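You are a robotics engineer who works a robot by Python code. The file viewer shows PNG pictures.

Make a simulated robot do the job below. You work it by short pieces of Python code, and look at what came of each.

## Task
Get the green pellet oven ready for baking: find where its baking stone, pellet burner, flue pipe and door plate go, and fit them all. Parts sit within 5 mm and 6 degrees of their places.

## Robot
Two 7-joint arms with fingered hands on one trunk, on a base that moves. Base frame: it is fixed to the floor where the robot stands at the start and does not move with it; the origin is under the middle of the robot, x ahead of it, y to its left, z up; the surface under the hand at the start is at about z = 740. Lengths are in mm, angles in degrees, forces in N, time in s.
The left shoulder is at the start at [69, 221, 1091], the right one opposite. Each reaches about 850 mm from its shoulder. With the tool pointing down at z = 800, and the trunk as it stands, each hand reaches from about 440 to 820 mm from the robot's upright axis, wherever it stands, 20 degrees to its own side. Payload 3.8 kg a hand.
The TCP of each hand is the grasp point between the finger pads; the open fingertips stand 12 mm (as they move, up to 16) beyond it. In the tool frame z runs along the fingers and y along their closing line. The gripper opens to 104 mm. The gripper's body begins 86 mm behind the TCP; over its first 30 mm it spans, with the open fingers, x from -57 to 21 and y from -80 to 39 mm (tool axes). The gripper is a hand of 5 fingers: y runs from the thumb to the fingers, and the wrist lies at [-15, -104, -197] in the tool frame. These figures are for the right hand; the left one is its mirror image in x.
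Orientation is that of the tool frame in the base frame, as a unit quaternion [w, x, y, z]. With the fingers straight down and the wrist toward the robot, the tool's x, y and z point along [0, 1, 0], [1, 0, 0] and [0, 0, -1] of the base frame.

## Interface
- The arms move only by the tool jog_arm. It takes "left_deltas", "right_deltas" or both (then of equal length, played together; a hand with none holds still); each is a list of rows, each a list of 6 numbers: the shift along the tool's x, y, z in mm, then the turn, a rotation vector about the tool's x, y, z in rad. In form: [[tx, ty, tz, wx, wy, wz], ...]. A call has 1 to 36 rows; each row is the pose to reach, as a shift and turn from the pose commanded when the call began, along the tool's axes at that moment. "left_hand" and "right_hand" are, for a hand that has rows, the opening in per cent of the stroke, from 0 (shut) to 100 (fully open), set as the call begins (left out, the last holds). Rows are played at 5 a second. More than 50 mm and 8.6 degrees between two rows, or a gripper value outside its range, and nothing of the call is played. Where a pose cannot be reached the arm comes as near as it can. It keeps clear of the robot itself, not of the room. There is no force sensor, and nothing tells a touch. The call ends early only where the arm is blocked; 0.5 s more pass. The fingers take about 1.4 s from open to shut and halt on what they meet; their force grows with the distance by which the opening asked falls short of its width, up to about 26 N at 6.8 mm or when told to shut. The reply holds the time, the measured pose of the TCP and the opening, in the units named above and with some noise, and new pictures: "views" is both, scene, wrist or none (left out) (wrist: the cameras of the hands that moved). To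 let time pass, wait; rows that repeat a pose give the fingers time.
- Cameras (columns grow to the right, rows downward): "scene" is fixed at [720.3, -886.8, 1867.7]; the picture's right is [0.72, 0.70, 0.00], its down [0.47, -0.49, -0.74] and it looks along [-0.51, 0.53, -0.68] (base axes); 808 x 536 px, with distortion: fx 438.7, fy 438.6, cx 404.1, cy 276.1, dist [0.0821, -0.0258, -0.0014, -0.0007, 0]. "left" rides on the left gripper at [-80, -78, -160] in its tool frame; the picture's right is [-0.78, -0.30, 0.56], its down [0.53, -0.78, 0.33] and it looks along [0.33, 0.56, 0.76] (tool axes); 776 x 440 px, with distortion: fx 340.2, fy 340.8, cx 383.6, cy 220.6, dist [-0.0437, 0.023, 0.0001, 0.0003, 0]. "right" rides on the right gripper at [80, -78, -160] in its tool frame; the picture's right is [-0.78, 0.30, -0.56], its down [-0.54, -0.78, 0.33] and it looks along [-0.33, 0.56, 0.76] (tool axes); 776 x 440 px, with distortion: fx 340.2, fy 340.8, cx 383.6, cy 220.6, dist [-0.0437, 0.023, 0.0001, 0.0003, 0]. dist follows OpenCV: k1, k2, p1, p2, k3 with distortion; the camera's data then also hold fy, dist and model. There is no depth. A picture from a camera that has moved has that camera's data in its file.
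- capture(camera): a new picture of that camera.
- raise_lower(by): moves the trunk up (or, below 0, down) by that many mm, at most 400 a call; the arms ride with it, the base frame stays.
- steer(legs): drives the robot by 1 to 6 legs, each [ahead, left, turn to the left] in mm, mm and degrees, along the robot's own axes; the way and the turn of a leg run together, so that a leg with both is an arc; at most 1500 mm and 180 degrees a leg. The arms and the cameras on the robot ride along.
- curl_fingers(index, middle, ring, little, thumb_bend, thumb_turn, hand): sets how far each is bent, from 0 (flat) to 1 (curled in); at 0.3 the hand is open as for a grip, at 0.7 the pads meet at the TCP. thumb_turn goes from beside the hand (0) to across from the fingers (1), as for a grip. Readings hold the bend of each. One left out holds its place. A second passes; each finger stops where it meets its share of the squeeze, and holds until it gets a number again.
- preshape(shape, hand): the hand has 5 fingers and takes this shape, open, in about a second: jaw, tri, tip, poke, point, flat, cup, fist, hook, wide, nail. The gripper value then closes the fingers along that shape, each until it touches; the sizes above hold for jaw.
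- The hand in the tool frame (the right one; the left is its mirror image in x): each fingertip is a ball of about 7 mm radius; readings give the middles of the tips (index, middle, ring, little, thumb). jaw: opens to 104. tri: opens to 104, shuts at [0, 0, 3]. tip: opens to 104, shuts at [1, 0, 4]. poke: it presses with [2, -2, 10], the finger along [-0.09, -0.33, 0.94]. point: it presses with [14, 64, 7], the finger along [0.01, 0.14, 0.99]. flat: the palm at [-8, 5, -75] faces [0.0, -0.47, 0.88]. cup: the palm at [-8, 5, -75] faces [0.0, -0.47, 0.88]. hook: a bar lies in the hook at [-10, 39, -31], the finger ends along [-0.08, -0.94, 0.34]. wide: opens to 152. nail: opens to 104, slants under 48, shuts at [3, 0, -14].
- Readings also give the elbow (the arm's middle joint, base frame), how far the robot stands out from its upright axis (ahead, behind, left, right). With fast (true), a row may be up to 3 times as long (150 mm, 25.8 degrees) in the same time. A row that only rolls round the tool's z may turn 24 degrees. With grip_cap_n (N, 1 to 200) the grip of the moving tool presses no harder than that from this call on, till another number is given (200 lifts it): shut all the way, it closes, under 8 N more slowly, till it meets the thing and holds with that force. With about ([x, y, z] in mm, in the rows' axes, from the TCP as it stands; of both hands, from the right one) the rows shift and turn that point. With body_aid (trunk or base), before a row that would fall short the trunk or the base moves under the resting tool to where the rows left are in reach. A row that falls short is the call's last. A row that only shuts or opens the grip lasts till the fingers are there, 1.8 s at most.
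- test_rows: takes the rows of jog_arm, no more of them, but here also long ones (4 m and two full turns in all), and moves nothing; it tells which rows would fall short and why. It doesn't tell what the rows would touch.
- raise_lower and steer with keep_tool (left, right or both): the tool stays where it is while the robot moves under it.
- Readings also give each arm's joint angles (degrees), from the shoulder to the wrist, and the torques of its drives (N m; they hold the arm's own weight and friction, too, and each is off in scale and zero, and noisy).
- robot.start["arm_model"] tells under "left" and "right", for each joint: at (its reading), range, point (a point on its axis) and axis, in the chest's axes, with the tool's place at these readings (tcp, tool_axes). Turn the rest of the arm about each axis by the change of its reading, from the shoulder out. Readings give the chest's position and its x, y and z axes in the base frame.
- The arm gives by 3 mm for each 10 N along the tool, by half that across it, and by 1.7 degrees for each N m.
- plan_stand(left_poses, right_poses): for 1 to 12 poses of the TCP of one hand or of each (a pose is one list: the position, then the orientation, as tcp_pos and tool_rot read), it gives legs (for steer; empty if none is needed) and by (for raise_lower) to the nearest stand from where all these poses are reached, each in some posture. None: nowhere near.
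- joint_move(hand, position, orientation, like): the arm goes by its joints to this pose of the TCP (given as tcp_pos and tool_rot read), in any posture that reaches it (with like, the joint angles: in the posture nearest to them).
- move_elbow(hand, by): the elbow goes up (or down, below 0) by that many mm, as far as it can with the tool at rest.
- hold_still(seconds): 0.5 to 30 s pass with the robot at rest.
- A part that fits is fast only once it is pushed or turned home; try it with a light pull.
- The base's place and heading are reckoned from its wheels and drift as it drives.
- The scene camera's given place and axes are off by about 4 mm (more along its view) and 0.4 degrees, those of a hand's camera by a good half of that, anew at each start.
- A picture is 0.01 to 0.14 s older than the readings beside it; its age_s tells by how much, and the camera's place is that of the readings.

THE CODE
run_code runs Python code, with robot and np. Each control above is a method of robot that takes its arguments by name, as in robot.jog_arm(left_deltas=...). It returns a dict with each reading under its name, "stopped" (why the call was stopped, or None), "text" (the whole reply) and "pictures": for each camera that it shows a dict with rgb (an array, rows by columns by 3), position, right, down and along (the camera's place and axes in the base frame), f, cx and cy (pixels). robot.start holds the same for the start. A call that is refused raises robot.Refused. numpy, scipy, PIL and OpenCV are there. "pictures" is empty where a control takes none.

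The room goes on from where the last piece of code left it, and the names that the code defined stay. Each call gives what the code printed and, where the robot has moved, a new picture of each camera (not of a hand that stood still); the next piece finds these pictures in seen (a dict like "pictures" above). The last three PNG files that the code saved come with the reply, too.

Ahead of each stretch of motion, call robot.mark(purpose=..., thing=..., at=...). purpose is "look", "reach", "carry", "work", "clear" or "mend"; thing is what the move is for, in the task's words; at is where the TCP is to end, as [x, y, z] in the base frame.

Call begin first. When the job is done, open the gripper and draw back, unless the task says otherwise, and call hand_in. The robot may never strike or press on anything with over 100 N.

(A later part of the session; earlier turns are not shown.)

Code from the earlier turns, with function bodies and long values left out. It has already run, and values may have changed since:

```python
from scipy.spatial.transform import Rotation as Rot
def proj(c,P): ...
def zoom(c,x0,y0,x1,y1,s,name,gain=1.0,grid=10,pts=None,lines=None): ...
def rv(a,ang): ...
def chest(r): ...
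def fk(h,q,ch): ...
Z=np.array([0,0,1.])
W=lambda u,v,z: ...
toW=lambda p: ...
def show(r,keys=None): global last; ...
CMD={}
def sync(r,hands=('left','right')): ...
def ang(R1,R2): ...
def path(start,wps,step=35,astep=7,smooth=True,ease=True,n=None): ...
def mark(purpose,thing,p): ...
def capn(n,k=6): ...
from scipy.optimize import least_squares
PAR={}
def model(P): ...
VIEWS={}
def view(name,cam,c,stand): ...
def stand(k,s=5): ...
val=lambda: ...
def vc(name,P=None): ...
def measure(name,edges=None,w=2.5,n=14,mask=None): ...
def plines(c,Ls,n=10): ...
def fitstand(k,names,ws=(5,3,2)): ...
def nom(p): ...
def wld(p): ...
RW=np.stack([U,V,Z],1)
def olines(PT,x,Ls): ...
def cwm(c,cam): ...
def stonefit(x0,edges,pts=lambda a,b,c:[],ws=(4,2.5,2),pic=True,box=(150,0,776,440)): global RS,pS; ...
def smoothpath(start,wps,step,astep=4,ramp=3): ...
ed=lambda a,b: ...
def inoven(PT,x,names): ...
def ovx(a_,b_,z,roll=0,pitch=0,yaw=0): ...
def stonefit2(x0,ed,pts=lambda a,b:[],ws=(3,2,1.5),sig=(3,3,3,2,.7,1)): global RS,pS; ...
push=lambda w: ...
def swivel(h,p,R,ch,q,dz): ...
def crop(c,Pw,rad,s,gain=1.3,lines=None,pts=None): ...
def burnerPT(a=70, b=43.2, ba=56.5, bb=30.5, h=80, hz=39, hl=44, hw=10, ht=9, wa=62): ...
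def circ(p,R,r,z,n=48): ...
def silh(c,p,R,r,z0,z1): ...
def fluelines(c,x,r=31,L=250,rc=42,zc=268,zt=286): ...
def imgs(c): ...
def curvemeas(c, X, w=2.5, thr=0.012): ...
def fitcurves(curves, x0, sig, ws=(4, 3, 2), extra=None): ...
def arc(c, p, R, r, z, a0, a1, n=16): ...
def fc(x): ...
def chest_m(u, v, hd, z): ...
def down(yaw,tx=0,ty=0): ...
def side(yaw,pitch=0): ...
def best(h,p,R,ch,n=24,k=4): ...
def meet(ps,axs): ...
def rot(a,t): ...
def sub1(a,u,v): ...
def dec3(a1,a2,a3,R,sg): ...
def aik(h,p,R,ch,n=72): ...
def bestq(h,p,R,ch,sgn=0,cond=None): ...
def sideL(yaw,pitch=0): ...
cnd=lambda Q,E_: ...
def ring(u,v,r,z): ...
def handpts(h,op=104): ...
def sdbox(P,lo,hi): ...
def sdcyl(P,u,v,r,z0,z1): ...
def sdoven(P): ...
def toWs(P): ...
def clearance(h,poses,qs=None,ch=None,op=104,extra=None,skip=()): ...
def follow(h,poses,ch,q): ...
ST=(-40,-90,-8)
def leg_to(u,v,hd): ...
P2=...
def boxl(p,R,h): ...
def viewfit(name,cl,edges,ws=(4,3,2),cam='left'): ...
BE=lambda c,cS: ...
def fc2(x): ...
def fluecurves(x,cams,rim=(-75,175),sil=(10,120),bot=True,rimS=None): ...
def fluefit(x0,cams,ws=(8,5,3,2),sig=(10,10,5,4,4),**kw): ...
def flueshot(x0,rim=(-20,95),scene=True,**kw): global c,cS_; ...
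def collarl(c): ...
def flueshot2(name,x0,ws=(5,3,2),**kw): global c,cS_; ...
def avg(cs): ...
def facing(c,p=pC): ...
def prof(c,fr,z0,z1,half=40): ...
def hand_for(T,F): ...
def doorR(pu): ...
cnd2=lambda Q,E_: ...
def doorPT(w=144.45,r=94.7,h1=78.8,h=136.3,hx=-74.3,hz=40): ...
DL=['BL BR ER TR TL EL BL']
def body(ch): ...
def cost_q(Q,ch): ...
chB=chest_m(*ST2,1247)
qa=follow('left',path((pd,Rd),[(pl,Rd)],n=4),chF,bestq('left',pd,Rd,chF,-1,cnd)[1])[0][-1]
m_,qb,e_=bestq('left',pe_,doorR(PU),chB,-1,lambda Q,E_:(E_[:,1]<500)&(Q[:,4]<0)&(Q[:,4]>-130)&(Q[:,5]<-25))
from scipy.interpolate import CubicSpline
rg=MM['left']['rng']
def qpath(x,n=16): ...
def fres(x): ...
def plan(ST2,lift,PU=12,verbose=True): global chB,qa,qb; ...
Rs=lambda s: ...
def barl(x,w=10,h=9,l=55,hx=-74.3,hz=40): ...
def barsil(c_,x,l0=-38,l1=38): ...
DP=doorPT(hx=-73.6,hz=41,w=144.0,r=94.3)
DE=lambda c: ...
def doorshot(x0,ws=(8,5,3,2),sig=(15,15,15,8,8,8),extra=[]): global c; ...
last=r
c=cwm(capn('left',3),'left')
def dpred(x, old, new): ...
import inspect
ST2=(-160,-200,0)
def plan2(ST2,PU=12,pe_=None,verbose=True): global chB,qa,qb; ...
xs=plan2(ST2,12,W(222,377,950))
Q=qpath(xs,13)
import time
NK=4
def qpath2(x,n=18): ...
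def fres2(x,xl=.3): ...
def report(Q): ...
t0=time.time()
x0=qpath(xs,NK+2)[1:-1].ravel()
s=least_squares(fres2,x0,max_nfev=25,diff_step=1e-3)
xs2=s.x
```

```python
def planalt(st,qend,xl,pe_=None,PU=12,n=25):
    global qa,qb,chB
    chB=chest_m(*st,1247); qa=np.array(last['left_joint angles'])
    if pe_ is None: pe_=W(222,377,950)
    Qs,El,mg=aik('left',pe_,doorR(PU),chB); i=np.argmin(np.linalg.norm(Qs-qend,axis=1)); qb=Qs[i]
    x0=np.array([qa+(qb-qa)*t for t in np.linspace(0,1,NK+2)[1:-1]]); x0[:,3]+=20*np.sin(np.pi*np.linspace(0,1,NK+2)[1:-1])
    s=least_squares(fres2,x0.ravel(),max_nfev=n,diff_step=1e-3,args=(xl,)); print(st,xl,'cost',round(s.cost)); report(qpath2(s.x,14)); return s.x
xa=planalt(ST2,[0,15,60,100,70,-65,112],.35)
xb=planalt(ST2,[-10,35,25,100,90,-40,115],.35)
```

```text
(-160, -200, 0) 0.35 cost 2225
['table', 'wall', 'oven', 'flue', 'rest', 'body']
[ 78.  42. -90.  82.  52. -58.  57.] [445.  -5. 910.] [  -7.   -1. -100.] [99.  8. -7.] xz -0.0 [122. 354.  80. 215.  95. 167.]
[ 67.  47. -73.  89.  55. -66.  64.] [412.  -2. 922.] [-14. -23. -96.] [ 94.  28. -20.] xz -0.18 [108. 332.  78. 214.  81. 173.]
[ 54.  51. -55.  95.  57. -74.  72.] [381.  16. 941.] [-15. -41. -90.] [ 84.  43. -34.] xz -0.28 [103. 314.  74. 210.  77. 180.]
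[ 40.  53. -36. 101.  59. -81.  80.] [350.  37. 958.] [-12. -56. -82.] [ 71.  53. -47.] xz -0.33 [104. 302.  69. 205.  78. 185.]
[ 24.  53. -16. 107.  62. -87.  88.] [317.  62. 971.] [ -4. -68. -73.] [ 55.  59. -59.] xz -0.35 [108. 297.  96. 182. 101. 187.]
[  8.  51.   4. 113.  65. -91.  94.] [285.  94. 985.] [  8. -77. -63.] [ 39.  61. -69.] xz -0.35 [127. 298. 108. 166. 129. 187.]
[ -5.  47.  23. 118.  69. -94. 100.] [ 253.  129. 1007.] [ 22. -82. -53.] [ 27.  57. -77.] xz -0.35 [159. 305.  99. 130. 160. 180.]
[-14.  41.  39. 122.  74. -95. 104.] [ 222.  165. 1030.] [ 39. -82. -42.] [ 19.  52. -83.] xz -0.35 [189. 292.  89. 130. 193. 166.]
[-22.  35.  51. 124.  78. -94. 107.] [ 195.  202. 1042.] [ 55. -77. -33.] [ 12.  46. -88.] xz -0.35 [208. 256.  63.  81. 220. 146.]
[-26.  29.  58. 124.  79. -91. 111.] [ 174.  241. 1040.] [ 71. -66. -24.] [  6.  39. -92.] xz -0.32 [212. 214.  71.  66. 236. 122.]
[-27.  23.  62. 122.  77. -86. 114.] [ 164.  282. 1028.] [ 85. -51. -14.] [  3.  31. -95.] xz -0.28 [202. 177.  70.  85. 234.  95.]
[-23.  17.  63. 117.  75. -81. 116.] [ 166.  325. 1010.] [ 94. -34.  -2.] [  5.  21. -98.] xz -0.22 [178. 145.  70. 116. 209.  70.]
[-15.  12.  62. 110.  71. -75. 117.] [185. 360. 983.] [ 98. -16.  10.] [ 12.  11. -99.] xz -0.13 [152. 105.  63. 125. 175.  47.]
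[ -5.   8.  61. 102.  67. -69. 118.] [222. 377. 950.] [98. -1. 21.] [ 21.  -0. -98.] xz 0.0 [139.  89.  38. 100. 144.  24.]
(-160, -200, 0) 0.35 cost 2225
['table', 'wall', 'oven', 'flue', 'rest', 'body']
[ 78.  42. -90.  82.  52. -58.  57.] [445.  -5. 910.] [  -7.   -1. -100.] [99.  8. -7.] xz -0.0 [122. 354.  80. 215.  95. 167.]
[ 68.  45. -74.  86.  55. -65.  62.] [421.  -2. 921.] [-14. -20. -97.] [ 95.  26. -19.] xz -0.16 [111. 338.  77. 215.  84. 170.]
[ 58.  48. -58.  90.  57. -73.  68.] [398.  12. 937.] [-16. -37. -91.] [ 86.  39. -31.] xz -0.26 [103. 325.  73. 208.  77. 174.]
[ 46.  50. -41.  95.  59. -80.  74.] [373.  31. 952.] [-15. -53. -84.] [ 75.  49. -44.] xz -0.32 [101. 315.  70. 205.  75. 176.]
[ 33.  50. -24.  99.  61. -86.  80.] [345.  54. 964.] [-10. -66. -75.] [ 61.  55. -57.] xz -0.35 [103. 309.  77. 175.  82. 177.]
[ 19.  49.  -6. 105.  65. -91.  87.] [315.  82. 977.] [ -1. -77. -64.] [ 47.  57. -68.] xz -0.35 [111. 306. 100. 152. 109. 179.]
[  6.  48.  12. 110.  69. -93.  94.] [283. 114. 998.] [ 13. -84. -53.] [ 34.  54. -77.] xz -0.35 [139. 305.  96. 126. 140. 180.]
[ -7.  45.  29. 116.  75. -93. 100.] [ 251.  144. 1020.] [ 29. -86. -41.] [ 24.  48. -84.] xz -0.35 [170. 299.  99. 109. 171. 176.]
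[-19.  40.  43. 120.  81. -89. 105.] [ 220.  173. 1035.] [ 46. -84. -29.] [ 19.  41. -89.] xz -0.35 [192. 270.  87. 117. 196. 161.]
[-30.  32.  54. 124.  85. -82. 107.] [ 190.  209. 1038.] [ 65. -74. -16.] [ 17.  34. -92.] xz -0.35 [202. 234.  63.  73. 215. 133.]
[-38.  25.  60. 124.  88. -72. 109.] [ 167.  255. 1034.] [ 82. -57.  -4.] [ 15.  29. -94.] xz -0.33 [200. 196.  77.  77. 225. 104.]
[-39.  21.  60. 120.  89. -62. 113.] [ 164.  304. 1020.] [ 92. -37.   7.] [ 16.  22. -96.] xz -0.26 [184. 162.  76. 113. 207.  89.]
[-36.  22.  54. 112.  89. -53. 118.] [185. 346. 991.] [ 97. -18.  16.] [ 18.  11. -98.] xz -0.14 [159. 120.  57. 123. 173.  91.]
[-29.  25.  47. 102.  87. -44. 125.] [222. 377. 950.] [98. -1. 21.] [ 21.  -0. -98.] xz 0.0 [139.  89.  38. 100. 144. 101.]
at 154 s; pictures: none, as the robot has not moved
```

```python
def relposes(Q,ch):
    # poses of a planned joint path, moved so that they begin at the commanded pose
    P=[fk('left',q,ch)[:2] for q in Q]; return P
Q=qpath2(xb,34); P=relposes(Q,chB)
def rows_from(P0,P): return [[float(x) for x in np.r_[P0[1].T@(p-P0[0]),Rot.from_matrix(P0[1].T@R).as_rotvec()]] for p,R in P]
rw=rows_from(P[0],P[1:])
print('steps',np.max([np.linalg.norm(a[0]-b[0]) for a,b in zip(P[:-1],P[1:])]),np.max([ang(a[1],b[1]) for a,b in zip(P[:-1],P[1:])]))
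t=robot.test_rows(left_deltas=rw); print({k:v for k,v in t.items() if k!='pictures'})
qs,es=follow('left',P[1:],chB,qa); print(es.max()); report(qs[::3])
```

```text
steps 25.139140403001797 6.465908962135678
{'stopped': None, 'text': 'every row is in reach\nleft fingertips at the last pose, as now bent (base frame): [[479.0, 375.0, 937.0], [476.0, 359.0, 937.0], [467.0, 343.0, 937.0], [450.0, 333.0, 937.0], [470.0, 371.0, 968.0]]', 'every row is in reach': '', 'left fingertips at the last pose, as now bent (base frame)': [[479.0, 375.0, 937.0], [476.0, 359.0, 937.0], [467.0, 343.0, 937.0], [450.0, 333.0, 937.0], [470.0, 371.0, 968.0]]}
0.020209538100706616
['table', 'wall', 'oven', 'flue', 'rest', 'body']
[ 77.  43. -88.  84.  55. -59.  61.] [436.  -6. 914.] [-10.  -9. -99.] [ 98.  16. -11.] xz -0.07 [119. 347.  79. 219.  92. 170.]
[ 76.  50. -84.  89.  64. -62.  70.] [408.   5. 930.] [-16. -30. -94.] [ 90.  34. -26.] xz -0.22 [106. 322.  75. 210.  79. 182.]
[ 75.  58. -80.  94.  73. -64.  79.] [379.  26. 948.] [-16. -49. -86.] [ 78.  47. -41.] xz -0.31 [102. 295.  73. 212.  75. 198.]
[ 72.  67. -78.  99.  82. -64.  88.] [347.  52. 963.] [-11. -65. -75.] [ 62.  55. -56.] xz -0.35 [102. 269.  75. 176.  80. 216.]
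[ 69.  79. -76. 105.  92. -61.  94.] [311.  86. 979.] [  1. -78. -63.] [ 45.  57. -69.] xz -0.35 [113. 245. 102. 150. 113. 232.]
[ 67.  93. -76. 112. 104. -54.  98.] [ 273.  124. 1005.] [ 17. -85. -50.] [ 30.  53. -79.] xz -0.35 [149. 233.  95. 117. 150. 202.]
[ 67. 108. -80. 118. 117. -45.  96.] [ 236.  158. 1029.] [ 37. -86. -35.] [ 22.  45. -87.] xz -0.35 [182. 239.  98. 117. 184. 177.]
[ 71. 121. -90. 123. 131. -36.  89.] [ 200.  196. 1038.] [ 59. -78. -20.] [ 18.  36. -92.] xz -0.35 [200. 248.  64.  85. 209. 170.]
[  78.  131. -103.  124.  140.  -28.   84.] [ 170.  248. 1036.] [ 80. -60.  -6.] [ 16.  30. -94.] xz -0.33 [202. 201.  75.  72. 224. 191.]
[  88.  134. -114.  120.  147.  -22.   82.] [ 164.  306. 1020.] [ 93. -37.   7.] [ 16.  22. -96.] xz -0.26 [183. 161.  76. 114. 206. 187.]
[ 103.  130. -128.  110.  155.  -16.   83.] [192. 353. 983.] [ 97. -14.  17.] [ 19.   9. -98.] xz -0.11 [155. 112.  53. 119. 166. 199.]
at 154 s; pictures: scene
```

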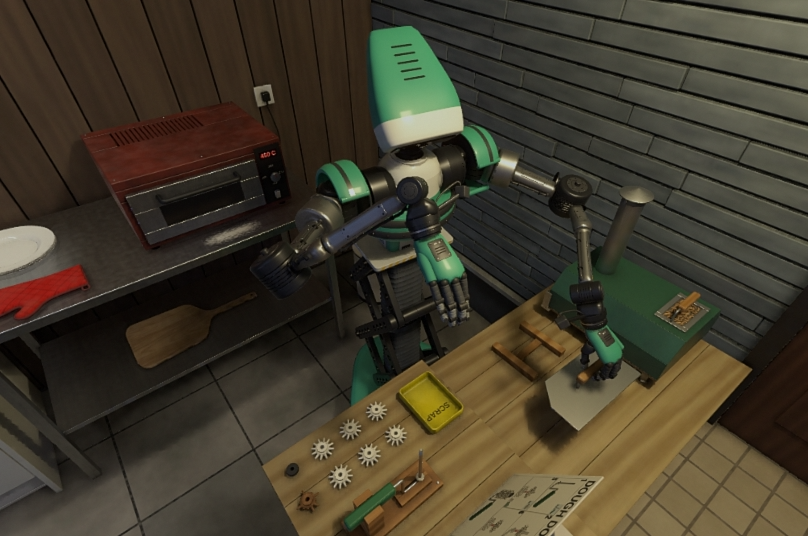

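```python
def evalst(st,xl=.35,PU=12,verbose=False):
    global qa,qb,chB,qm,P2
    chB=chest_m(*st,1247); qa=np.array(last['left_joint angles']); pe_=W(222,377,950)
    Qs,El,mg=aik('left',pe_,doorR(PU),chB); ok=(Qs[:,5]<-30)&(Qs[:,4]>0)&(Qs[:,0]<30)&(Qs[:,2]>-10)
    bc=np.array([cost_q([q],chB)[0][0][-1] if o else 0 for q,o in zip(Qs,ok)])
    i=np.argmax(np.where(ok,np.minimum(mg,40)+np.minimum(bc,100)*.4-np.abs(Qs[:,5]+50)*.2,-1e9)); qb=Qs[i]
    def QQ(x):
        qm=x[:7]; A=[qa+(qm-qa)*t for t in np.linspace(0,1,9)]; B=CubicSpline([0,.5,1],np.vstack([qm,x[7:],qb]),bc_type='natural')(np.linspace(0,1,8))[1:]
        return np.vstack([A,B])
    def f(x):
        Q=QQ(x); pen,_=cost_q(Q,chB); PR=[fk('left',q,chB)[:2] for q in Q]
        dp=np.diff([a[0] for a in PR],axis=0); dr=[np.degrees(Rot.from_matrix(b[1]@a[1].T).as_rotvec()) for a,b in zip(PR[:-1],PR[1:])]
        lim=np.minimum(75,pen[-1]+np.linspace(300,0,len(Q))[:,None]); lim=np.minimum(lim,pen[0]+np.linspace(0,300,len(Q))[:,None])
        mg=np.minimum(Q-rg[:,0],rg[:,1]-Q); xz=np.array([abs(a[1][2,0]) for a in PR])
        return np.r_[np.clip(lim-pen,0,None).ravel()*1.0,dp.ravel()*.25,np.ravel(dr)*1.0,np.diff(Q,axis=0).ravel()*.5,np.clip(20-mg,0,None).ravel()*2,np.clip(Q[:,5]+22,0,None)*2,np.clip(xz-xl,0,None)*300]
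    s=least_squares(f,np.r_[-7,45,29,116,75,-93,100,(np.array([-7,45,29,116,75,-93,100])+qb)/2+[0,0,0,10,0,0,0]],max_nfev=25,diff_step=1e-3); Q=QQ(s.x); qm=s.x[:7]
    P2=[fk('left',q,chB)[:2] for q in Q[8:]]
    seq=path(P2[0],P2[1:],n=20)+path(P2[-1],[(W(265,377,940),doorR(PU-2))],n=4)+path((W(265,377,940),doorR(PU-2)),[(W(265,377,866),doorR(PU-4))],n=5)+path((W(265,377,866),doorR(PU-4)),[(W(170,377,880),doorR(PU-4))],n=5)
    qs,es=follow('left',seq,chB,qm); pen,_=cost_q(Q,chB); pen2,_=cost_q(qs,chB)
    drive=np.array([cost_q([qa],chest_m(*(np.array(ST)*(1-t)+np.array(st)*t),1247))[0][0] for t in np.linspace(0,1,6)]).min(0)
    print(st,'cost',round(s.cost),'qm',qm.round(),'qb',qb.round(),'clear',pen[:-1].min(0).round(),'drive',drive.round(),'\n   follow: pre',qs[19].round(),'seat',qs[28].round(),'back',qs[-1].round(),'body',pen2[:,-1].min().round(),'err',es.max().round(1))
    if verbose: report(Q)
    return Q
for st in [(-160,-200,0),(-160,-130,0),(-160,-130,10),(-160,-90,0),(-160,-90,15),(-160,-160,15)]: evalst(st)
```

```text
(-160, -200, 0) cost 2940 qm [ 21.  58.   0. 105.  70. -98.  95.] qb [-29.  25.  47. 102.  87. -44. 125.] clear [ 98. 117.  49.  71.  71. 113.] drive [122. 283.  62.  65.  95. 167.] 
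   follow: pre [ -7.   9.  59. 102.  69. -67. 119.] seat [ -2.  11.  53.  86.  65. -59. 111.] back [-13.   6.  62.  96.  73. -66. 109.] body 14.0 err 0.0
(-160, -130, 0) cost 3226 qm [  23.   52.   -4.  108.   75. -100.  104.] qb [-39.  25.  39. 114.  80. -32. 136.] clear [ 93.  98.  10.  70.  68. 103.] drive [122. 282.  10.  65.  95. 167.] 
   follow: pre [-15.   1.  52. 114.  66. -60. 124.] seat [ -9.   3.  46.  99.  61. -54. 118.] back [-21.  -2.  54. 109.  72. -58. 113.] body -30.0 err 0.0
(-160, -130, 10) cost 2715 qm [ 12.  55.  -1. 119.  75. -98. 108.] qb [-24.  28.  27. 111.  71. -37. 140.] clear [ 75.  90. -63.  65.  79. 116.] drive [122. 246. -63.  65.  95. 167.] 
   follow: pre [-11.   7.  38. 111.  62. -57. 128.] seat [ -4.   8.  31.  94.  59. -50. 122.] back [-18.   5.  39. 107.  68. -54. 118.] body 5.0 err 0.0
(-160, -90, 0) cost 3311 qm [ 15.  60.  -0. 117.  85. -98. 115.] qb [-38.  18.  37. 121.  70. -33. 141.] clear [ 80.  78. -22.  71.  68.  83.] drive [122. 244. -22.  65.  95. 167.] 
   follow: pre [-19.  -4.  48. 121.  62. -57. 126.] seat [-12.  -1.  42. 105.  58. -51. 121.] back [-26.  -7.  49. 115.  69. -54. 115.] body -53.0 err 0.0
(-160, -90, 15) cost 2962 qm [ 19.  68.  -1. 125.  92. -99. 126.] qb [-20.  28.  17. 114.  60. -36. 149.] clear [ 89.  77. -64.  26.  95. 103.] drive [122. 188. -66.  26.  95. 167.] 
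   follow: pre [-15.  16.  22. 114.  58. -46. 139.] seat [ -7.  15.  14.  97.  56. -40. 134.] back [-25.  16.  23. 111.  67. -41. 129.] body 44.0 err 0.0
(-160, -160, 15) cost 2340 qm [ 23.  69. -11. 123.  78. -95. 118.] qb [-13.  28.  24. 103.  72. -43. 135.] clear [ 92.  92. -61.  56.  95. 142.] drive [122. 258. -61.  56.  95. 167.] 
   follow: pre [-10.  23.  26. 103.  70. -48. 132.] seat [ -1.  22.  17.  86.  68. -42. 125.] back [-18.  21.  28.  99.  76. -45. 122.] body 77.0 err 0.0
at 154 s; pictures: none, as the robot has not moved
```

```python
for st in [(-160,-230,0),(-160,-230,4),(-155,-260,6),(-140,-260,4)]: evalst(st)
```

```text
(-160, -230, 0) cost 2900 qm [ 20.  58.   2. 103.  68. -97.  93.] qb [-23.  25.  50.  95.  87. -50. 121.] clear [ 98. 119.  51.  71.  71. 117.] drive [122. 283.  62.  65.  95. 167.] 
   follow: pre [ -4.  13.  62.  95.  69. -69. 116.] seat [  2.  15.  56.  79.  65. -62. 108.] back [ -9.  10.  65.  90.  72. -69. 107.] body 35.0 err 0.0
(-160, -230, 4) cost 2688 qm [ 21.  58.  -0. 106.  67. -97.  97.] qb [-19.  28.  44.  94.  86. -49. 122.] clear [ 98. 118.  52.  71.  71. 124.] drive [122. 283.  62.  65.  95. 167.] 
   follow: pre [ -3.  15.  55.  94.  69. -67. 117.] seat [  4.  16.  48.  77.  66. -59. 109.] back [ -9.  12.  58.  89.  73. -66. 108.] body 44.0 err 0.0
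(-155, -260, 6) cost 2595 qm [ 22.  58.   1. 100.  71. -97.  91.] qb [-15.  32.  42.  87.  89. -51. 118.] clear [ 99. 117.  52.  71.  72. 140.] drive [122. 283.  62.  65.  95. 167.] 
   follow: pre [ -0.  20.  53.  87.  72. -66. 115.] seat [  7.  22.  46.  69.  69. -59. 106.] back [ -6.  18.  55.  82.  75. -66. 106.] body 72.0 err 0.0
(-140, -260, 4) cost 2847 qm [ 19.  61.   3. 106.  66. -97. 101.] qb [-22.  32.  46.  89.  94. -49. 117.] clear [ 99. 122.  54.  69.  72. 134.] drive [122. 283.  62.  65.  95. 167.] 
   follow: pre [ -1.  17.  59.  89.  70. -71. 113.] seat [  5.  19.  53.  72.  67. -63. 105.] back [ -6.  15.  62.  83.  73. -70. 104.] body 60.0 err 0.0
at 154 s; pictures: none, as the robot has not moved
```

```python
ST2=(-150,-235,0)
Q=evalst(ST2)
lg=leg_to(*ST2); print(lg, toW(np.array(last['right_elbow'])))
p_after=fk('left',qa,chB)[0]; mark('carry','door plate',p_after)
r=robot.steer(legs=[lg]); show(r); sync(r); print(r['text'][:300]); print(r['left_opening'])
```

```text
(-150, -235, 0) cost 2947 qm [ 19.  58.   4. 102.  68. -97.  92.] qb [-23.  25.  52.  95.  88. -51. 119.] clear [ 98. 120.  51.  71.  71. 114.] drive [122. 283.  62.  65.  95. 167.] 
   follow: pre [ -4.  12.  64.  95.  69. -71. 115.] seat [  2.  14.  58.  79.  65. -63. 107.] back [ -9.  10.  66.  89.  72. -71. 105.] body 35.0 err 0.0
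[-105.4, -154.3, 8.0] [ 123.4 -556.4 1259.9]
t 156.4 stopped None
left tcpW [451.6 -42.  910.4] open 16.1 q [77.8, 41.6, -89.7, 82.2, 52.2, -57.9, 57.1] elbowW [  98.6  154.8 1183.2]
right tcpW [ 308.1 -420.8 1248.1] open 103.6 q [91.9, 51.9, -52.7, 114.1, -108.6, 103.8, -127.7] elbowW [  71.5 -675.8 1261.3]
base [-183.0, -213.9, -7.1] out [661.0, 368.0, 459.0, 515.0] chest [-197.5, -214.3, 1247.2] [0.0513, -0.0074, 0.9987] travel [-318.0, 138.0]
t: 156.4
left_tcp_pos: [442.6, -99.0, 910.4]
left_tool_rot: [-0.025, 0.721, 0.692, -0.024]
left_opening: 16.1
left_shape: jaw
left_bend: [0.64, 0.64, 0.65, 0.7, 0.62, 1.0]
left_fingertips: [[-5.5, 15.4, 3.8], [10.4, 14.5, 3.4], [27.8, 13.5, 0.8], [42.6, 9.6, -12.4], [-1.6, -17.2, 2.9]]
left_joint an
16.1
at 156 s; pictures: scene, right, left
```

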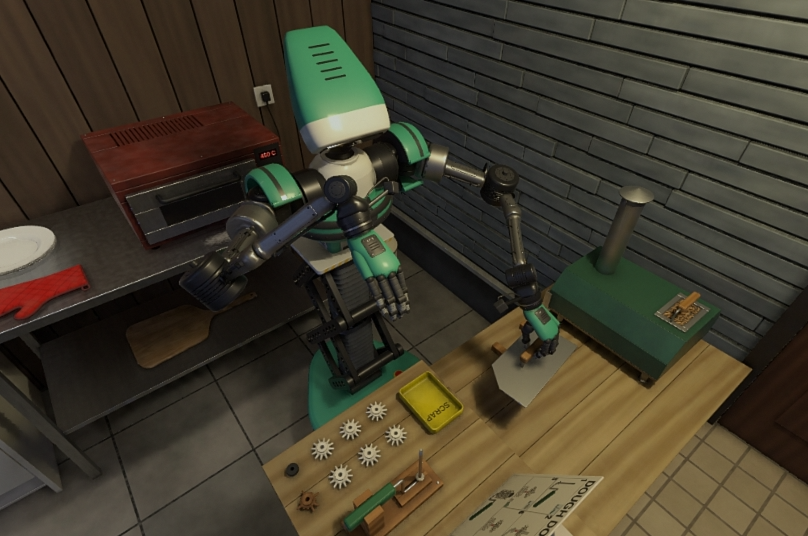

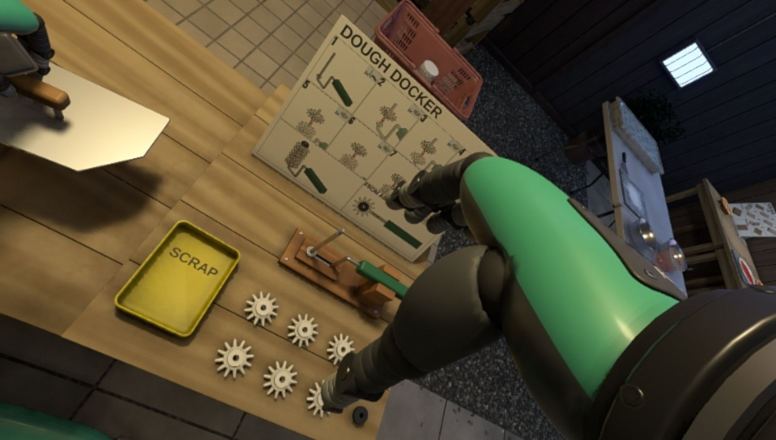

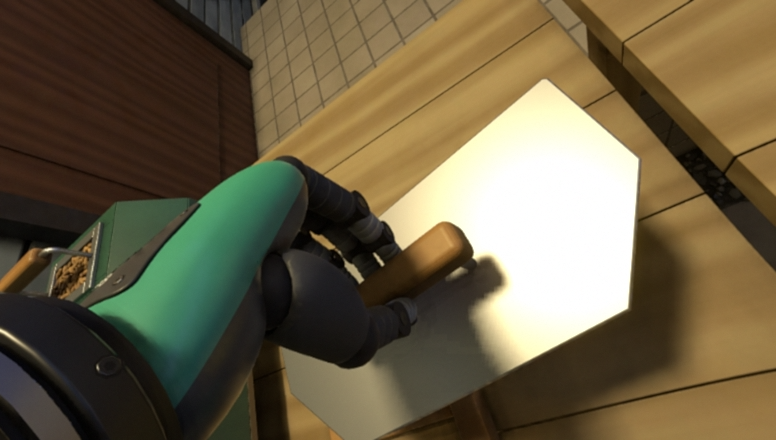

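```python
stand(4,4)
for a in 'xyh': PAR[f'st4_{a}'][0]=PAR[f'st3_{a}'][0] if isinstance(PAR[f'st4_{a}'],list) else 0
print(PAR['st4_x'],PAR['st3_x']); STAND=4
old=(W(590.8,19.8,910),None)
Rih=Rot.from_rotvec(np.radians([-2.1,-3.6,-2.3])).as_matrix()@np.array([[0,1,0],[1,0,0],[0,0,-1.]]); cih=np.array([6,-.9,3.1])
def dfromhand(pr,Rih=None,cih=None):
    Rih=globals()['Rih'] if Rih is None else Rih; cih=globals()['cih'] if cih is None else cih
    Rw=rv(Z,val()[f'st{STAND}_h'])@pr[1]; R=Rw@Rih; p=wld(pr[0])+Rw@cih-R@np.array(DP['c']); return p,R
p,R=dfromhand(CMD['left']); x0=np.r_[toW(p),Rot.from_matrix(RW.T@R).as_euler('xyz',degrees=True)]; print(x0)
xd7=doorshot(x0)
zoom(c,250,50,700,440,3,'a.png',lines=[proj(c,L) for L in olines(DP,xd7,DL)])
```

```text
[-0.7137752378421279, 0.0, 4.0] [-0.7137752378421279, 0.0, 4.0]
[521.  -29.1 864.   -3.5   1.9   7.3]
pose [520.85, -30.52, 863.78, -3.86, 1.86, 8.01] sd [0.17, 0.12, 0.36, 0.24, 0.34, 0.13] rms 0.37 n 65
c [ 5.9 -1.2  3.1]
in hand: rot [-2.1 -3.8 -3. ]
at 156 s; pictures: a.png
```

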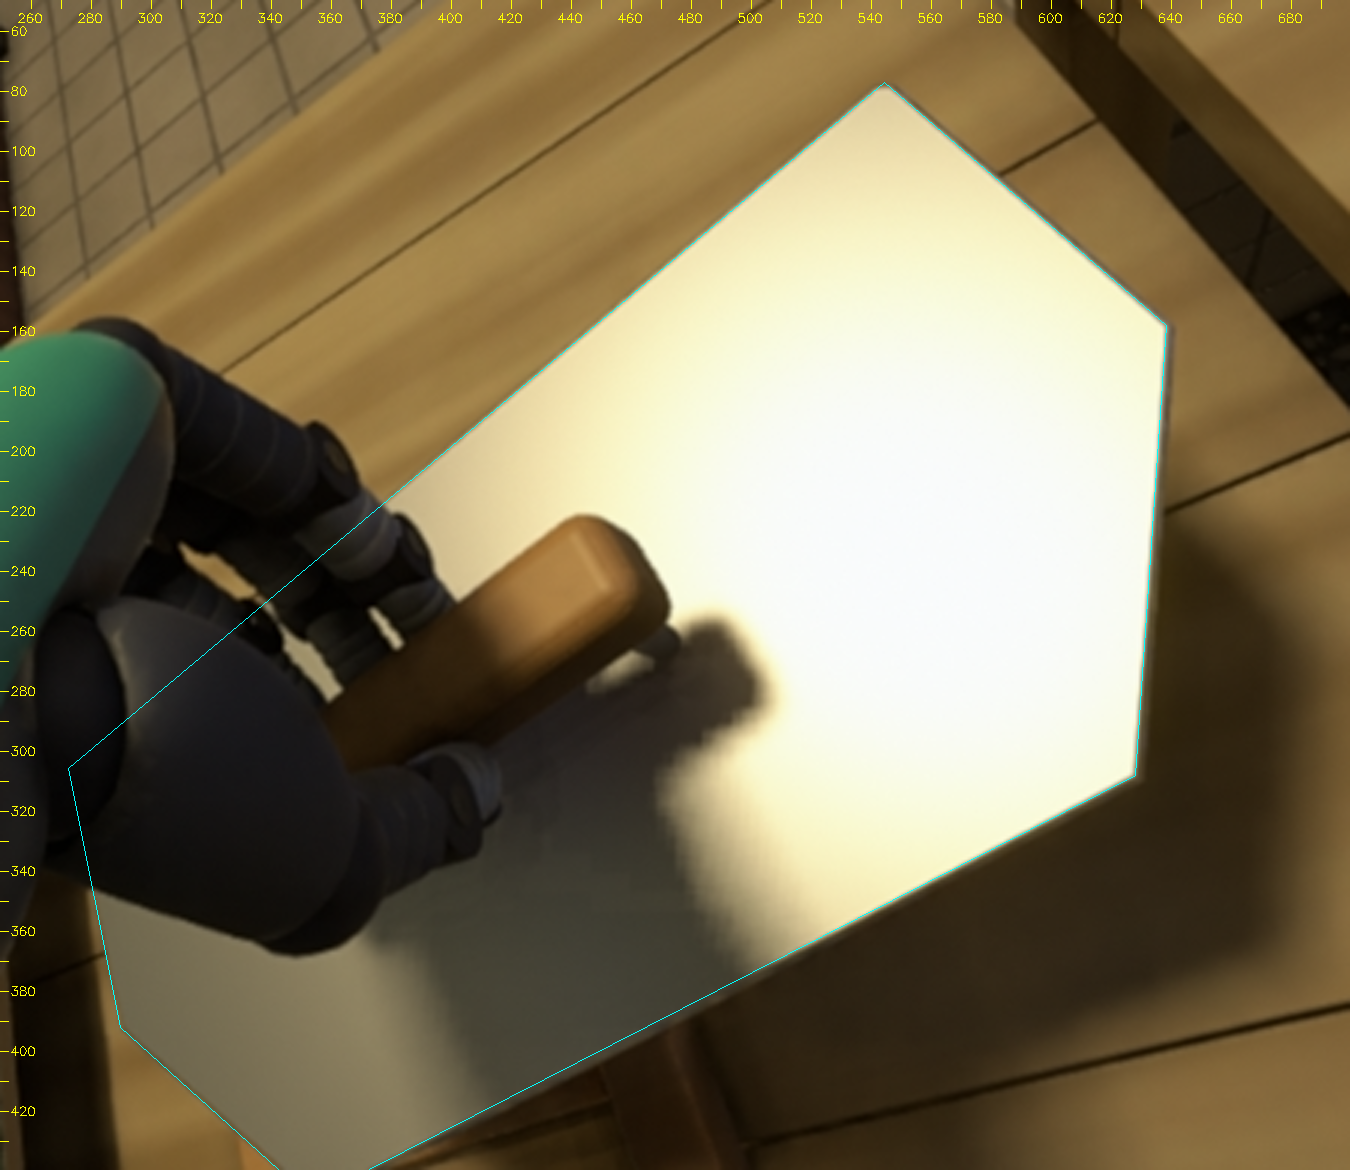

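```python
chR=chest(last); print(chR[0],chB[0],ang(chR[1],chB[1]))
Q=evalst(ST2); chB=chR
print(toW(fk('left',qa,chR)[0]-CMD['left'][0]))
report(Q)
```

```text
[-197.5 -214.3 1247.2] [-193.6 -212.1 1247. ] 0.14971811225534998
(-150, -235, 0) cost 2948 qm [ 18.  58.   4. 103.  67. -98.  93.] qb [-23.  25.  52.  95.  88. -51. 119.] clear [ 98. 121.  51.  71.  71. 114.] drive [122. 283.  62.  65.  95. 166.] 
   follow: pre [ -3.  12.  64.  95.  69. -71. 115.] seat [  2.  14.  58.  79.  65. -63. 107.] back [ -9.  10.  67.  89.  72. -71. 105.] body 35.0 err 0.0
[-0.4  0.5  0.6]
['table', 'wall', 'oven', 'flue', 'rest', 'body']
[ 78.  42. -90.  82.  52. -58.  57.] [451. -41. 911.] [  -7.   -1. -100.] [99.  9. -7.] xz -0.0 [122. 391. 116. 251.  95. 166.]
[ 70.  44. -78.  85.  54. -63.  62.] [434. -48. 917.] [-12. -17. -98.] [ 96.  21. -15.] xz -0.14 [112. 382. 123. 263.  85. 168.]
[ 63.  46. -66.  87.  56. -68.  66.] [420. -44. 928.] [-14. -32. -94.] [ 91.  33. -25.] xz -0.24 [101. 372. 125. 259.  74. 169.]
[ 55.  48. -55.  90.  58. -73.  70.] [407. -28. 942.] [-14. -44. -88.] [ 84.  42. -35.] xz -0.31 [ 99. 363. 121. 254.  72. 172.]
[ 48.  50. -43.  93.  60. -78.  75.] [393.  -3. 957.] [-11. -55. -83.] [ 75.  51. -43.] xz -0.35 [103. 352. 111. 232.  76. 176.]
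[ 41.  52. -31.  95.  62. -83.  79.] [377.  29. 974.] [ -7. -62. -78.] [ 64.  57. -51.] xz -0.36 [114. 342.  90. 197.  87. 182.]
[ 33.  54. -19.  98.  64. -88.  84.] [359.  65. 992.] [ -1. -67. -74.] [ 53.  62. -57.] xz -0.35 [130. 332.  79. 167. 108. 190.]
[ 26.  56.  -8. 101.  66. -93.  88.] [ 337.  102. 1012.] [  6. -70. -71.] [ 42.  67. -62.] xz -0.33 [151. 323.  79. 145. 141. 200.]
[ 18.  58.   4. 103.  67. -98.  93.] [ 311.  139. 1034.] [ 13. -70. -70.] [ 30.  70. -65.] xz -0.3 [178. 314.  79. 125. 177. 209.]
[ -1.  51.  25. 112.  73. -96.  99.] [ 273.  135. 1035.] [ 27. -81. -53.] [ 24.  59. -77.] xz -0.35 [178. 328. 106. 114. 179. 194.]
[-18.  44.  44. 119.  78. -93. 104.] [ 226.  165. 1041.] [ 45. -79. -41.] [ 15.  52. -84.] xz -0.35 [197. 299.  94. 121. 201. 178.]
[-31.  38.  58. 122.  82. -89. 109.] [ 186.  207. 1048.] [ 63. -70. -34.] [  6.  47. -88.] xz -0.34 [217. 256.  74.  76. 231. 160.]
[-37.  34.  65. 121.  85. -83. 113.] [ 167.  252. 1052.] [ 79. -57. -23.] [  2.  40. -92.] xz -0.33 [222. 212.  91.  79. 248. 143.]
[-36.  30.  65. 115.  86. -74. 116.] [ 171.  300. 1042.] [ 91. -42.  -7.] [  5.  28. -96.] xz -0.28 [203. 167.  85.  94. 227. 128.]
[-31.  27.  59. 106.  87. -63. 118.] [ 189.  345. 1008.] [ 97. -22.  10.] [ 13.  14. -98.] xz -0.16 [172. 122.  56. 114. 186. 114.]
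[-23.  25.  52.  95.  88. -51. 119.] [217. 376. 951.] [98. -1. 21.] [ 21.  -0. -98.] xz -0.0 [140.  90.  43. 105. 146. 101.]
at 156 s; pictures: none, as the robot has not moved
```

```python
pm_,Rm_=fk('left',qm,chR)[:2]
qx=Rot.from_matrix(Rm_).as_quat(); quat=[float(qx[3]),*map(float,qx[:3])]
mark('carry','door plate',nom(W(222,377,950)))
r=robot.joint_move(hand='left',position=[float(x) for x in pm_],orientation=quat,like=[float(x) for x in qm]); show(r); sync(r,('left',)); print(r['left_fingertips'],r['left_joint torques'])
```

```text
t 160.2 stopped None
left tcpW [ 309.7  139.9 1034.4] open 15.6 q [18.0, 58.5, 4.3, 103.9, 67.4, -97.7, 92.9] elbowW [ -63.   234.4 1108.3]
right tcpW [ 308.  -419.9 1247.7] open 103.6 q [91.9, 51.9, -52.7, 114.1, -108.6, 103.9, -127.7] elbowW [  70.8 -672.6 1258.1]
base [-182.7, -213.6, -7.1] out [538.0, 368.0, 542.0, 514.0] chest [-196.4, -212.8, 1246.2] [0.0523, -0.0062, 0.9986] travel [-318.0, 138.0]
[[-5.5, 15.4, 3.8], [10.4, 14.5, 3.4], [27.8, 13.5, 0.8], [42.8, 11.3, -12.4], [0.7, -16.6, 2.5]] [11.83, 10.76, 7.3, 4.22, 0.26, 0.79, 0.09]
at 160 s; pictures: scene, left
```

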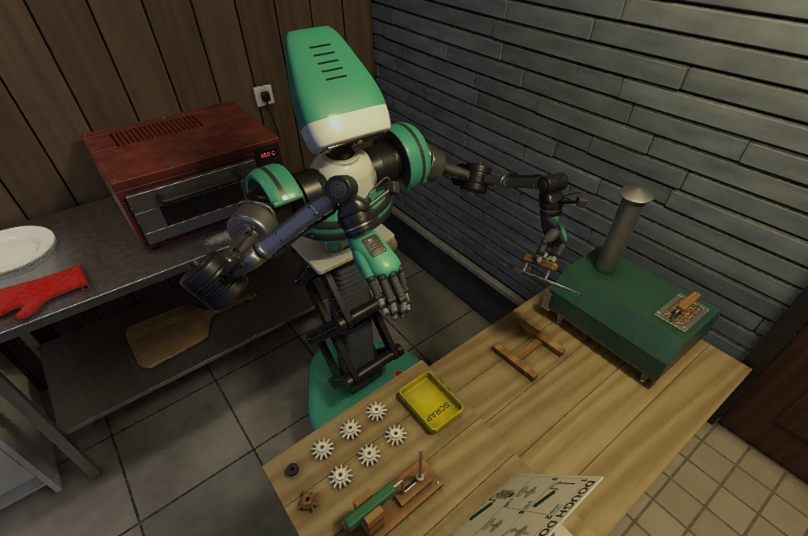

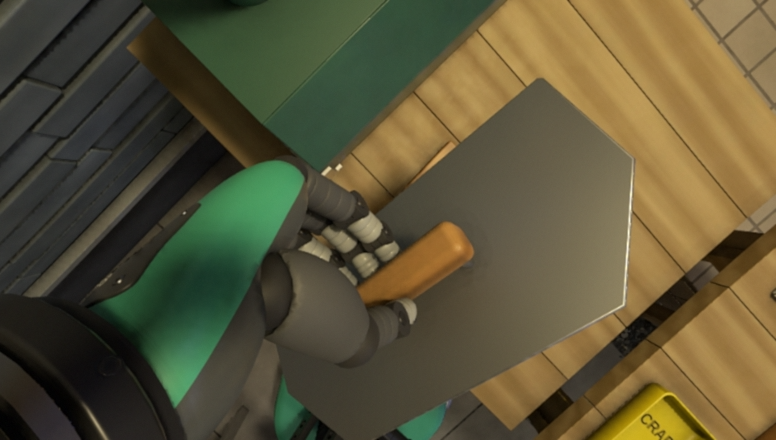

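```python
R0=np.array([[0,1,0],[1,0,0],[0,0,-1.]])
def x_from(p,R): return np.r_[toW(p),Rot.from_matrix(RW.T@R).as_euler('xyz',degrees=True)]
x0=x_from(*dfromhand(CMD['left'])); print(x0)
xd8=doorshot(x0,ws=(8,5,3,2))
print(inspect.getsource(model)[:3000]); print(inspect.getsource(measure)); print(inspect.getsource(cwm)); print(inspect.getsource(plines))
zoom(c,0,0,776,440,2,'a.png',lines=[proj(c,L) for L in olines(DP,xd8,DL)])
```

```text
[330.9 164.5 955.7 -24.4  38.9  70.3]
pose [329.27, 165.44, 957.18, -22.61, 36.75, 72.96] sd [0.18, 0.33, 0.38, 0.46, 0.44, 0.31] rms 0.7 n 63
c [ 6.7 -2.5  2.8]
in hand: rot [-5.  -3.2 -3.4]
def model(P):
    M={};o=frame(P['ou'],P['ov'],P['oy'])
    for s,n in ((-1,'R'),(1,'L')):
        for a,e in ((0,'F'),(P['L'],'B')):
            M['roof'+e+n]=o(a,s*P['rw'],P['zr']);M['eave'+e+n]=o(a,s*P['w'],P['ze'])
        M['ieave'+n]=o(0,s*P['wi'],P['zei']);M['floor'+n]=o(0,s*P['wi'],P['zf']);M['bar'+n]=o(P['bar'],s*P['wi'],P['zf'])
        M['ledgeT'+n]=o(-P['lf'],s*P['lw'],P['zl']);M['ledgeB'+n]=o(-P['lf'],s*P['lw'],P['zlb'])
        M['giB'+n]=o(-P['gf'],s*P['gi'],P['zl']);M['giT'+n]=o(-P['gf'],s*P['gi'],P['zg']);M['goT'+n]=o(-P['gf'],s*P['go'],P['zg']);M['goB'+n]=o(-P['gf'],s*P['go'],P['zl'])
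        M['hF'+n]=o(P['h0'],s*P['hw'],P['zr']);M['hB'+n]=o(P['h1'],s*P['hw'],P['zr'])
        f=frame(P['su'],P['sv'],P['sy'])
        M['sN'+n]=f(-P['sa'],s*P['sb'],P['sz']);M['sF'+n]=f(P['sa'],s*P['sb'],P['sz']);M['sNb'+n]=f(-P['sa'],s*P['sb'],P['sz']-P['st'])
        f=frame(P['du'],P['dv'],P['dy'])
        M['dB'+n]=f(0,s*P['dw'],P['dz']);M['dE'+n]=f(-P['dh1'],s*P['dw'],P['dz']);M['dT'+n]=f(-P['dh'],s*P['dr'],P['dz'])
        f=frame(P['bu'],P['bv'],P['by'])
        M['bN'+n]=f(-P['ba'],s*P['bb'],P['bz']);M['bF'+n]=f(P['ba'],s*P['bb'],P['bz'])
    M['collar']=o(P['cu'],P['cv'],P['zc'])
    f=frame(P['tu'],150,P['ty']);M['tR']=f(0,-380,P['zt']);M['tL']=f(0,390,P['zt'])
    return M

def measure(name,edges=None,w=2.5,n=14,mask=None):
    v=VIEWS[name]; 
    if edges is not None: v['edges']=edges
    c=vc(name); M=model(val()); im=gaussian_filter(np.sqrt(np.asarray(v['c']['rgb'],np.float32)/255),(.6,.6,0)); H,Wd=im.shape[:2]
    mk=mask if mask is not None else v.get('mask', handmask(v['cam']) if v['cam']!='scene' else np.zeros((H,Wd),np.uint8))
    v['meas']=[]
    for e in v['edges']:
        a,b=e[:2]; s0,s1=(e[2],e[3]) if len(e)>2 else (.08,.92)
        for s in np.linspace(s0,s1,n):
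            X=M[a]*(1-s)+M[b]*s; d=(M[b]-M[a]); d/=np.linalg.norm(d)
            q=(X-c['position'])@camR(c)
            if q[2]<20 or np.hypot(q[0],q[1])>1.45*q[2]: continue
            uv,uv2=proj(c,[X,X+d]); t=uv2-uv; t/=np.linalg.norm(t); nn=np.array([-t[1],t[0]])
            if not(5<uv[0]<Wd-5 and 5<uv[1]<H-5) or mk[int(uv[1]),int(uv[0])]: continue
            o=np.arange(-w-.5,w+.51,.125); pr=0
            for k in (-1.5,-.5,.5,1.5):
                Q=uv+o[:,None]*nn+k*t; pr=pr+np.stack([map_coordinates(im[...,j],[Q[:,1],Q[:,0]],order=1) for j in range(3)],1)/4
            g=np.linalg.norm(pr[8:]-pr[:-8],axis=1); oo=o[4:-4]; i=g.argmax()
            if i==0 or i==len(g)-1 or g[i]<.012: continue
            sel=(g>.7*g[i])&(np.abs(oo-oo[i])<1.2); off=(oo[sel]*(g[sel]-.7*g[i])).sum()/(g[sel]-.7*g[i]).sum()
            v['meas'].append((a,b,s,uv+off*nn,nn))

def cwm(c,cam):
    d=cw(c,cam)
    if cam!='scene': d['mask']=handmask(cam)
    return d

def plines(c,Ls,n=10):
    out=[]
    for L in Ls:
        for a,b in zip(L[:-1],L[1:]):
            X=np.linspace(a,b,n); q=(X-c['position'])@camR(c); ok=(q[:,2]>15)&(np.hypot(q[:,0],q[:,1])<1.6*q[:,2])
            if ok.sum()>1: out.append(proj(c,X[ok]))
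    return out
at 160 s; pictures: a.png
```

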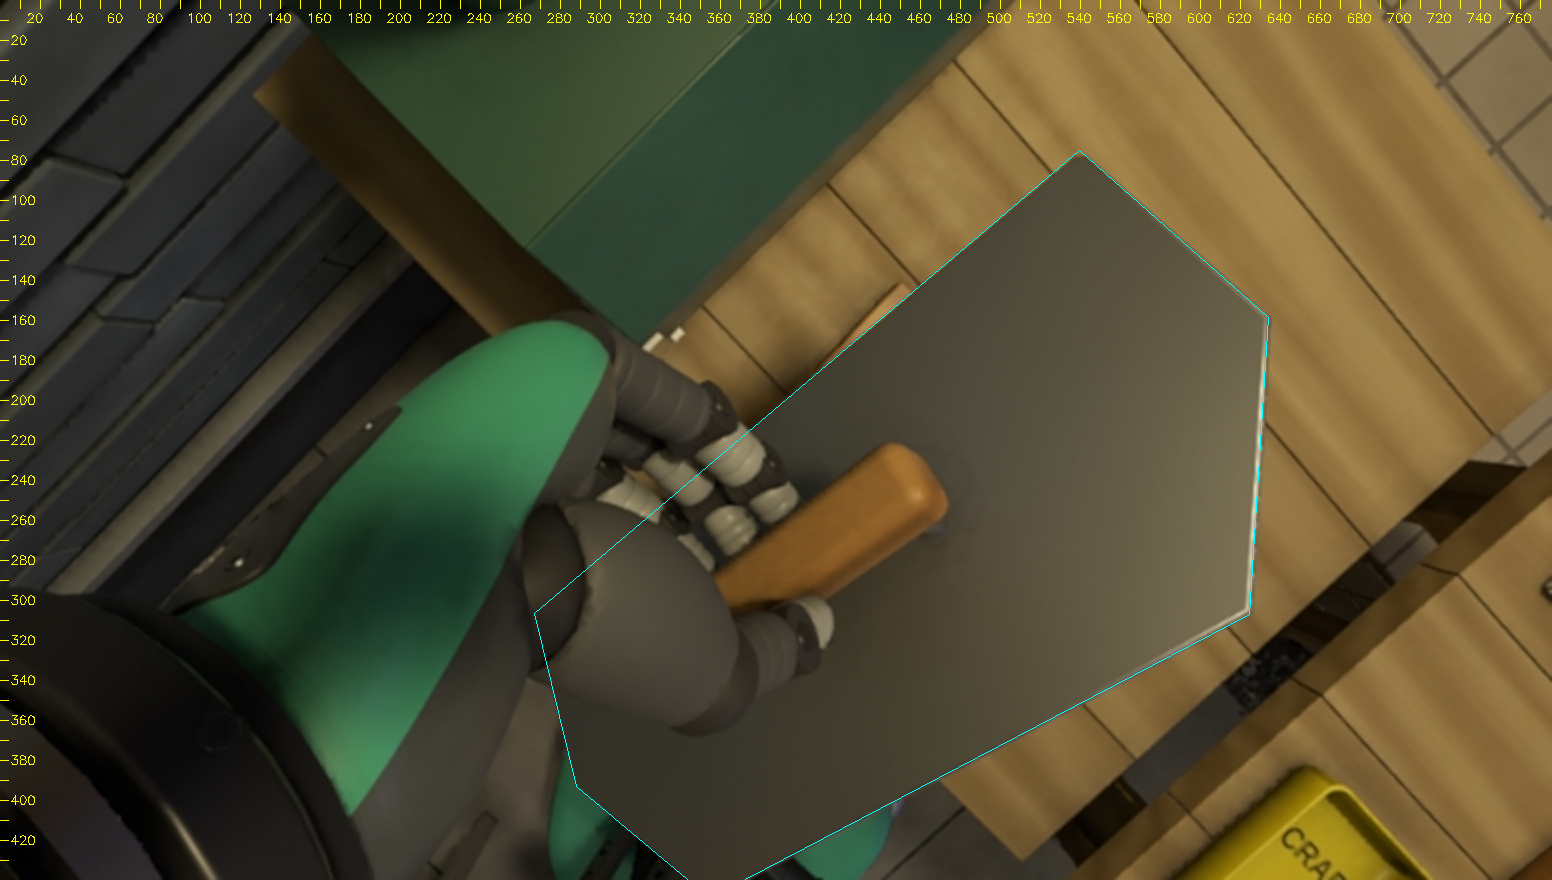

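```python
cl=capn('left',4); view('l40','left',cl,4)
VIEWS['l40']['edges']=[('roofFR','roofFL',.05,.9),('roofFR','roofBR',.02,.4),('eaveFR','roofFR',.25,.95),('eaveFR','eaveBR',.03,.5),('tL','tR',.02,.35)]
fitstand(4,['l40'])
c=vc('l40'); M=model(val())
Ls=[[M[n] for n in L.split()] for L in ['eaveFL roofFL roofFR eaveFR eaveBR','roofFR roofBR','tL tR','giTR goTR goBR','giTL goTL','ledgeTL ledgeTR']]
zoom(c,100,0,520,240,4,'a.png',gain=1.3,lines=plines(c,Ls))
```

```text
{'st4_x': -0.22, 'st4_y': -0.3, 'st4_h': 0.0, 'l40_t0': -0.01, 'l40_t1': -0.02, 'l40_t2': 0.19, 'l40_r0': 0.06, 'l40_r1': 0.06, 'l40_r2': 0.01}
at 160 s; pictures: a.png
```

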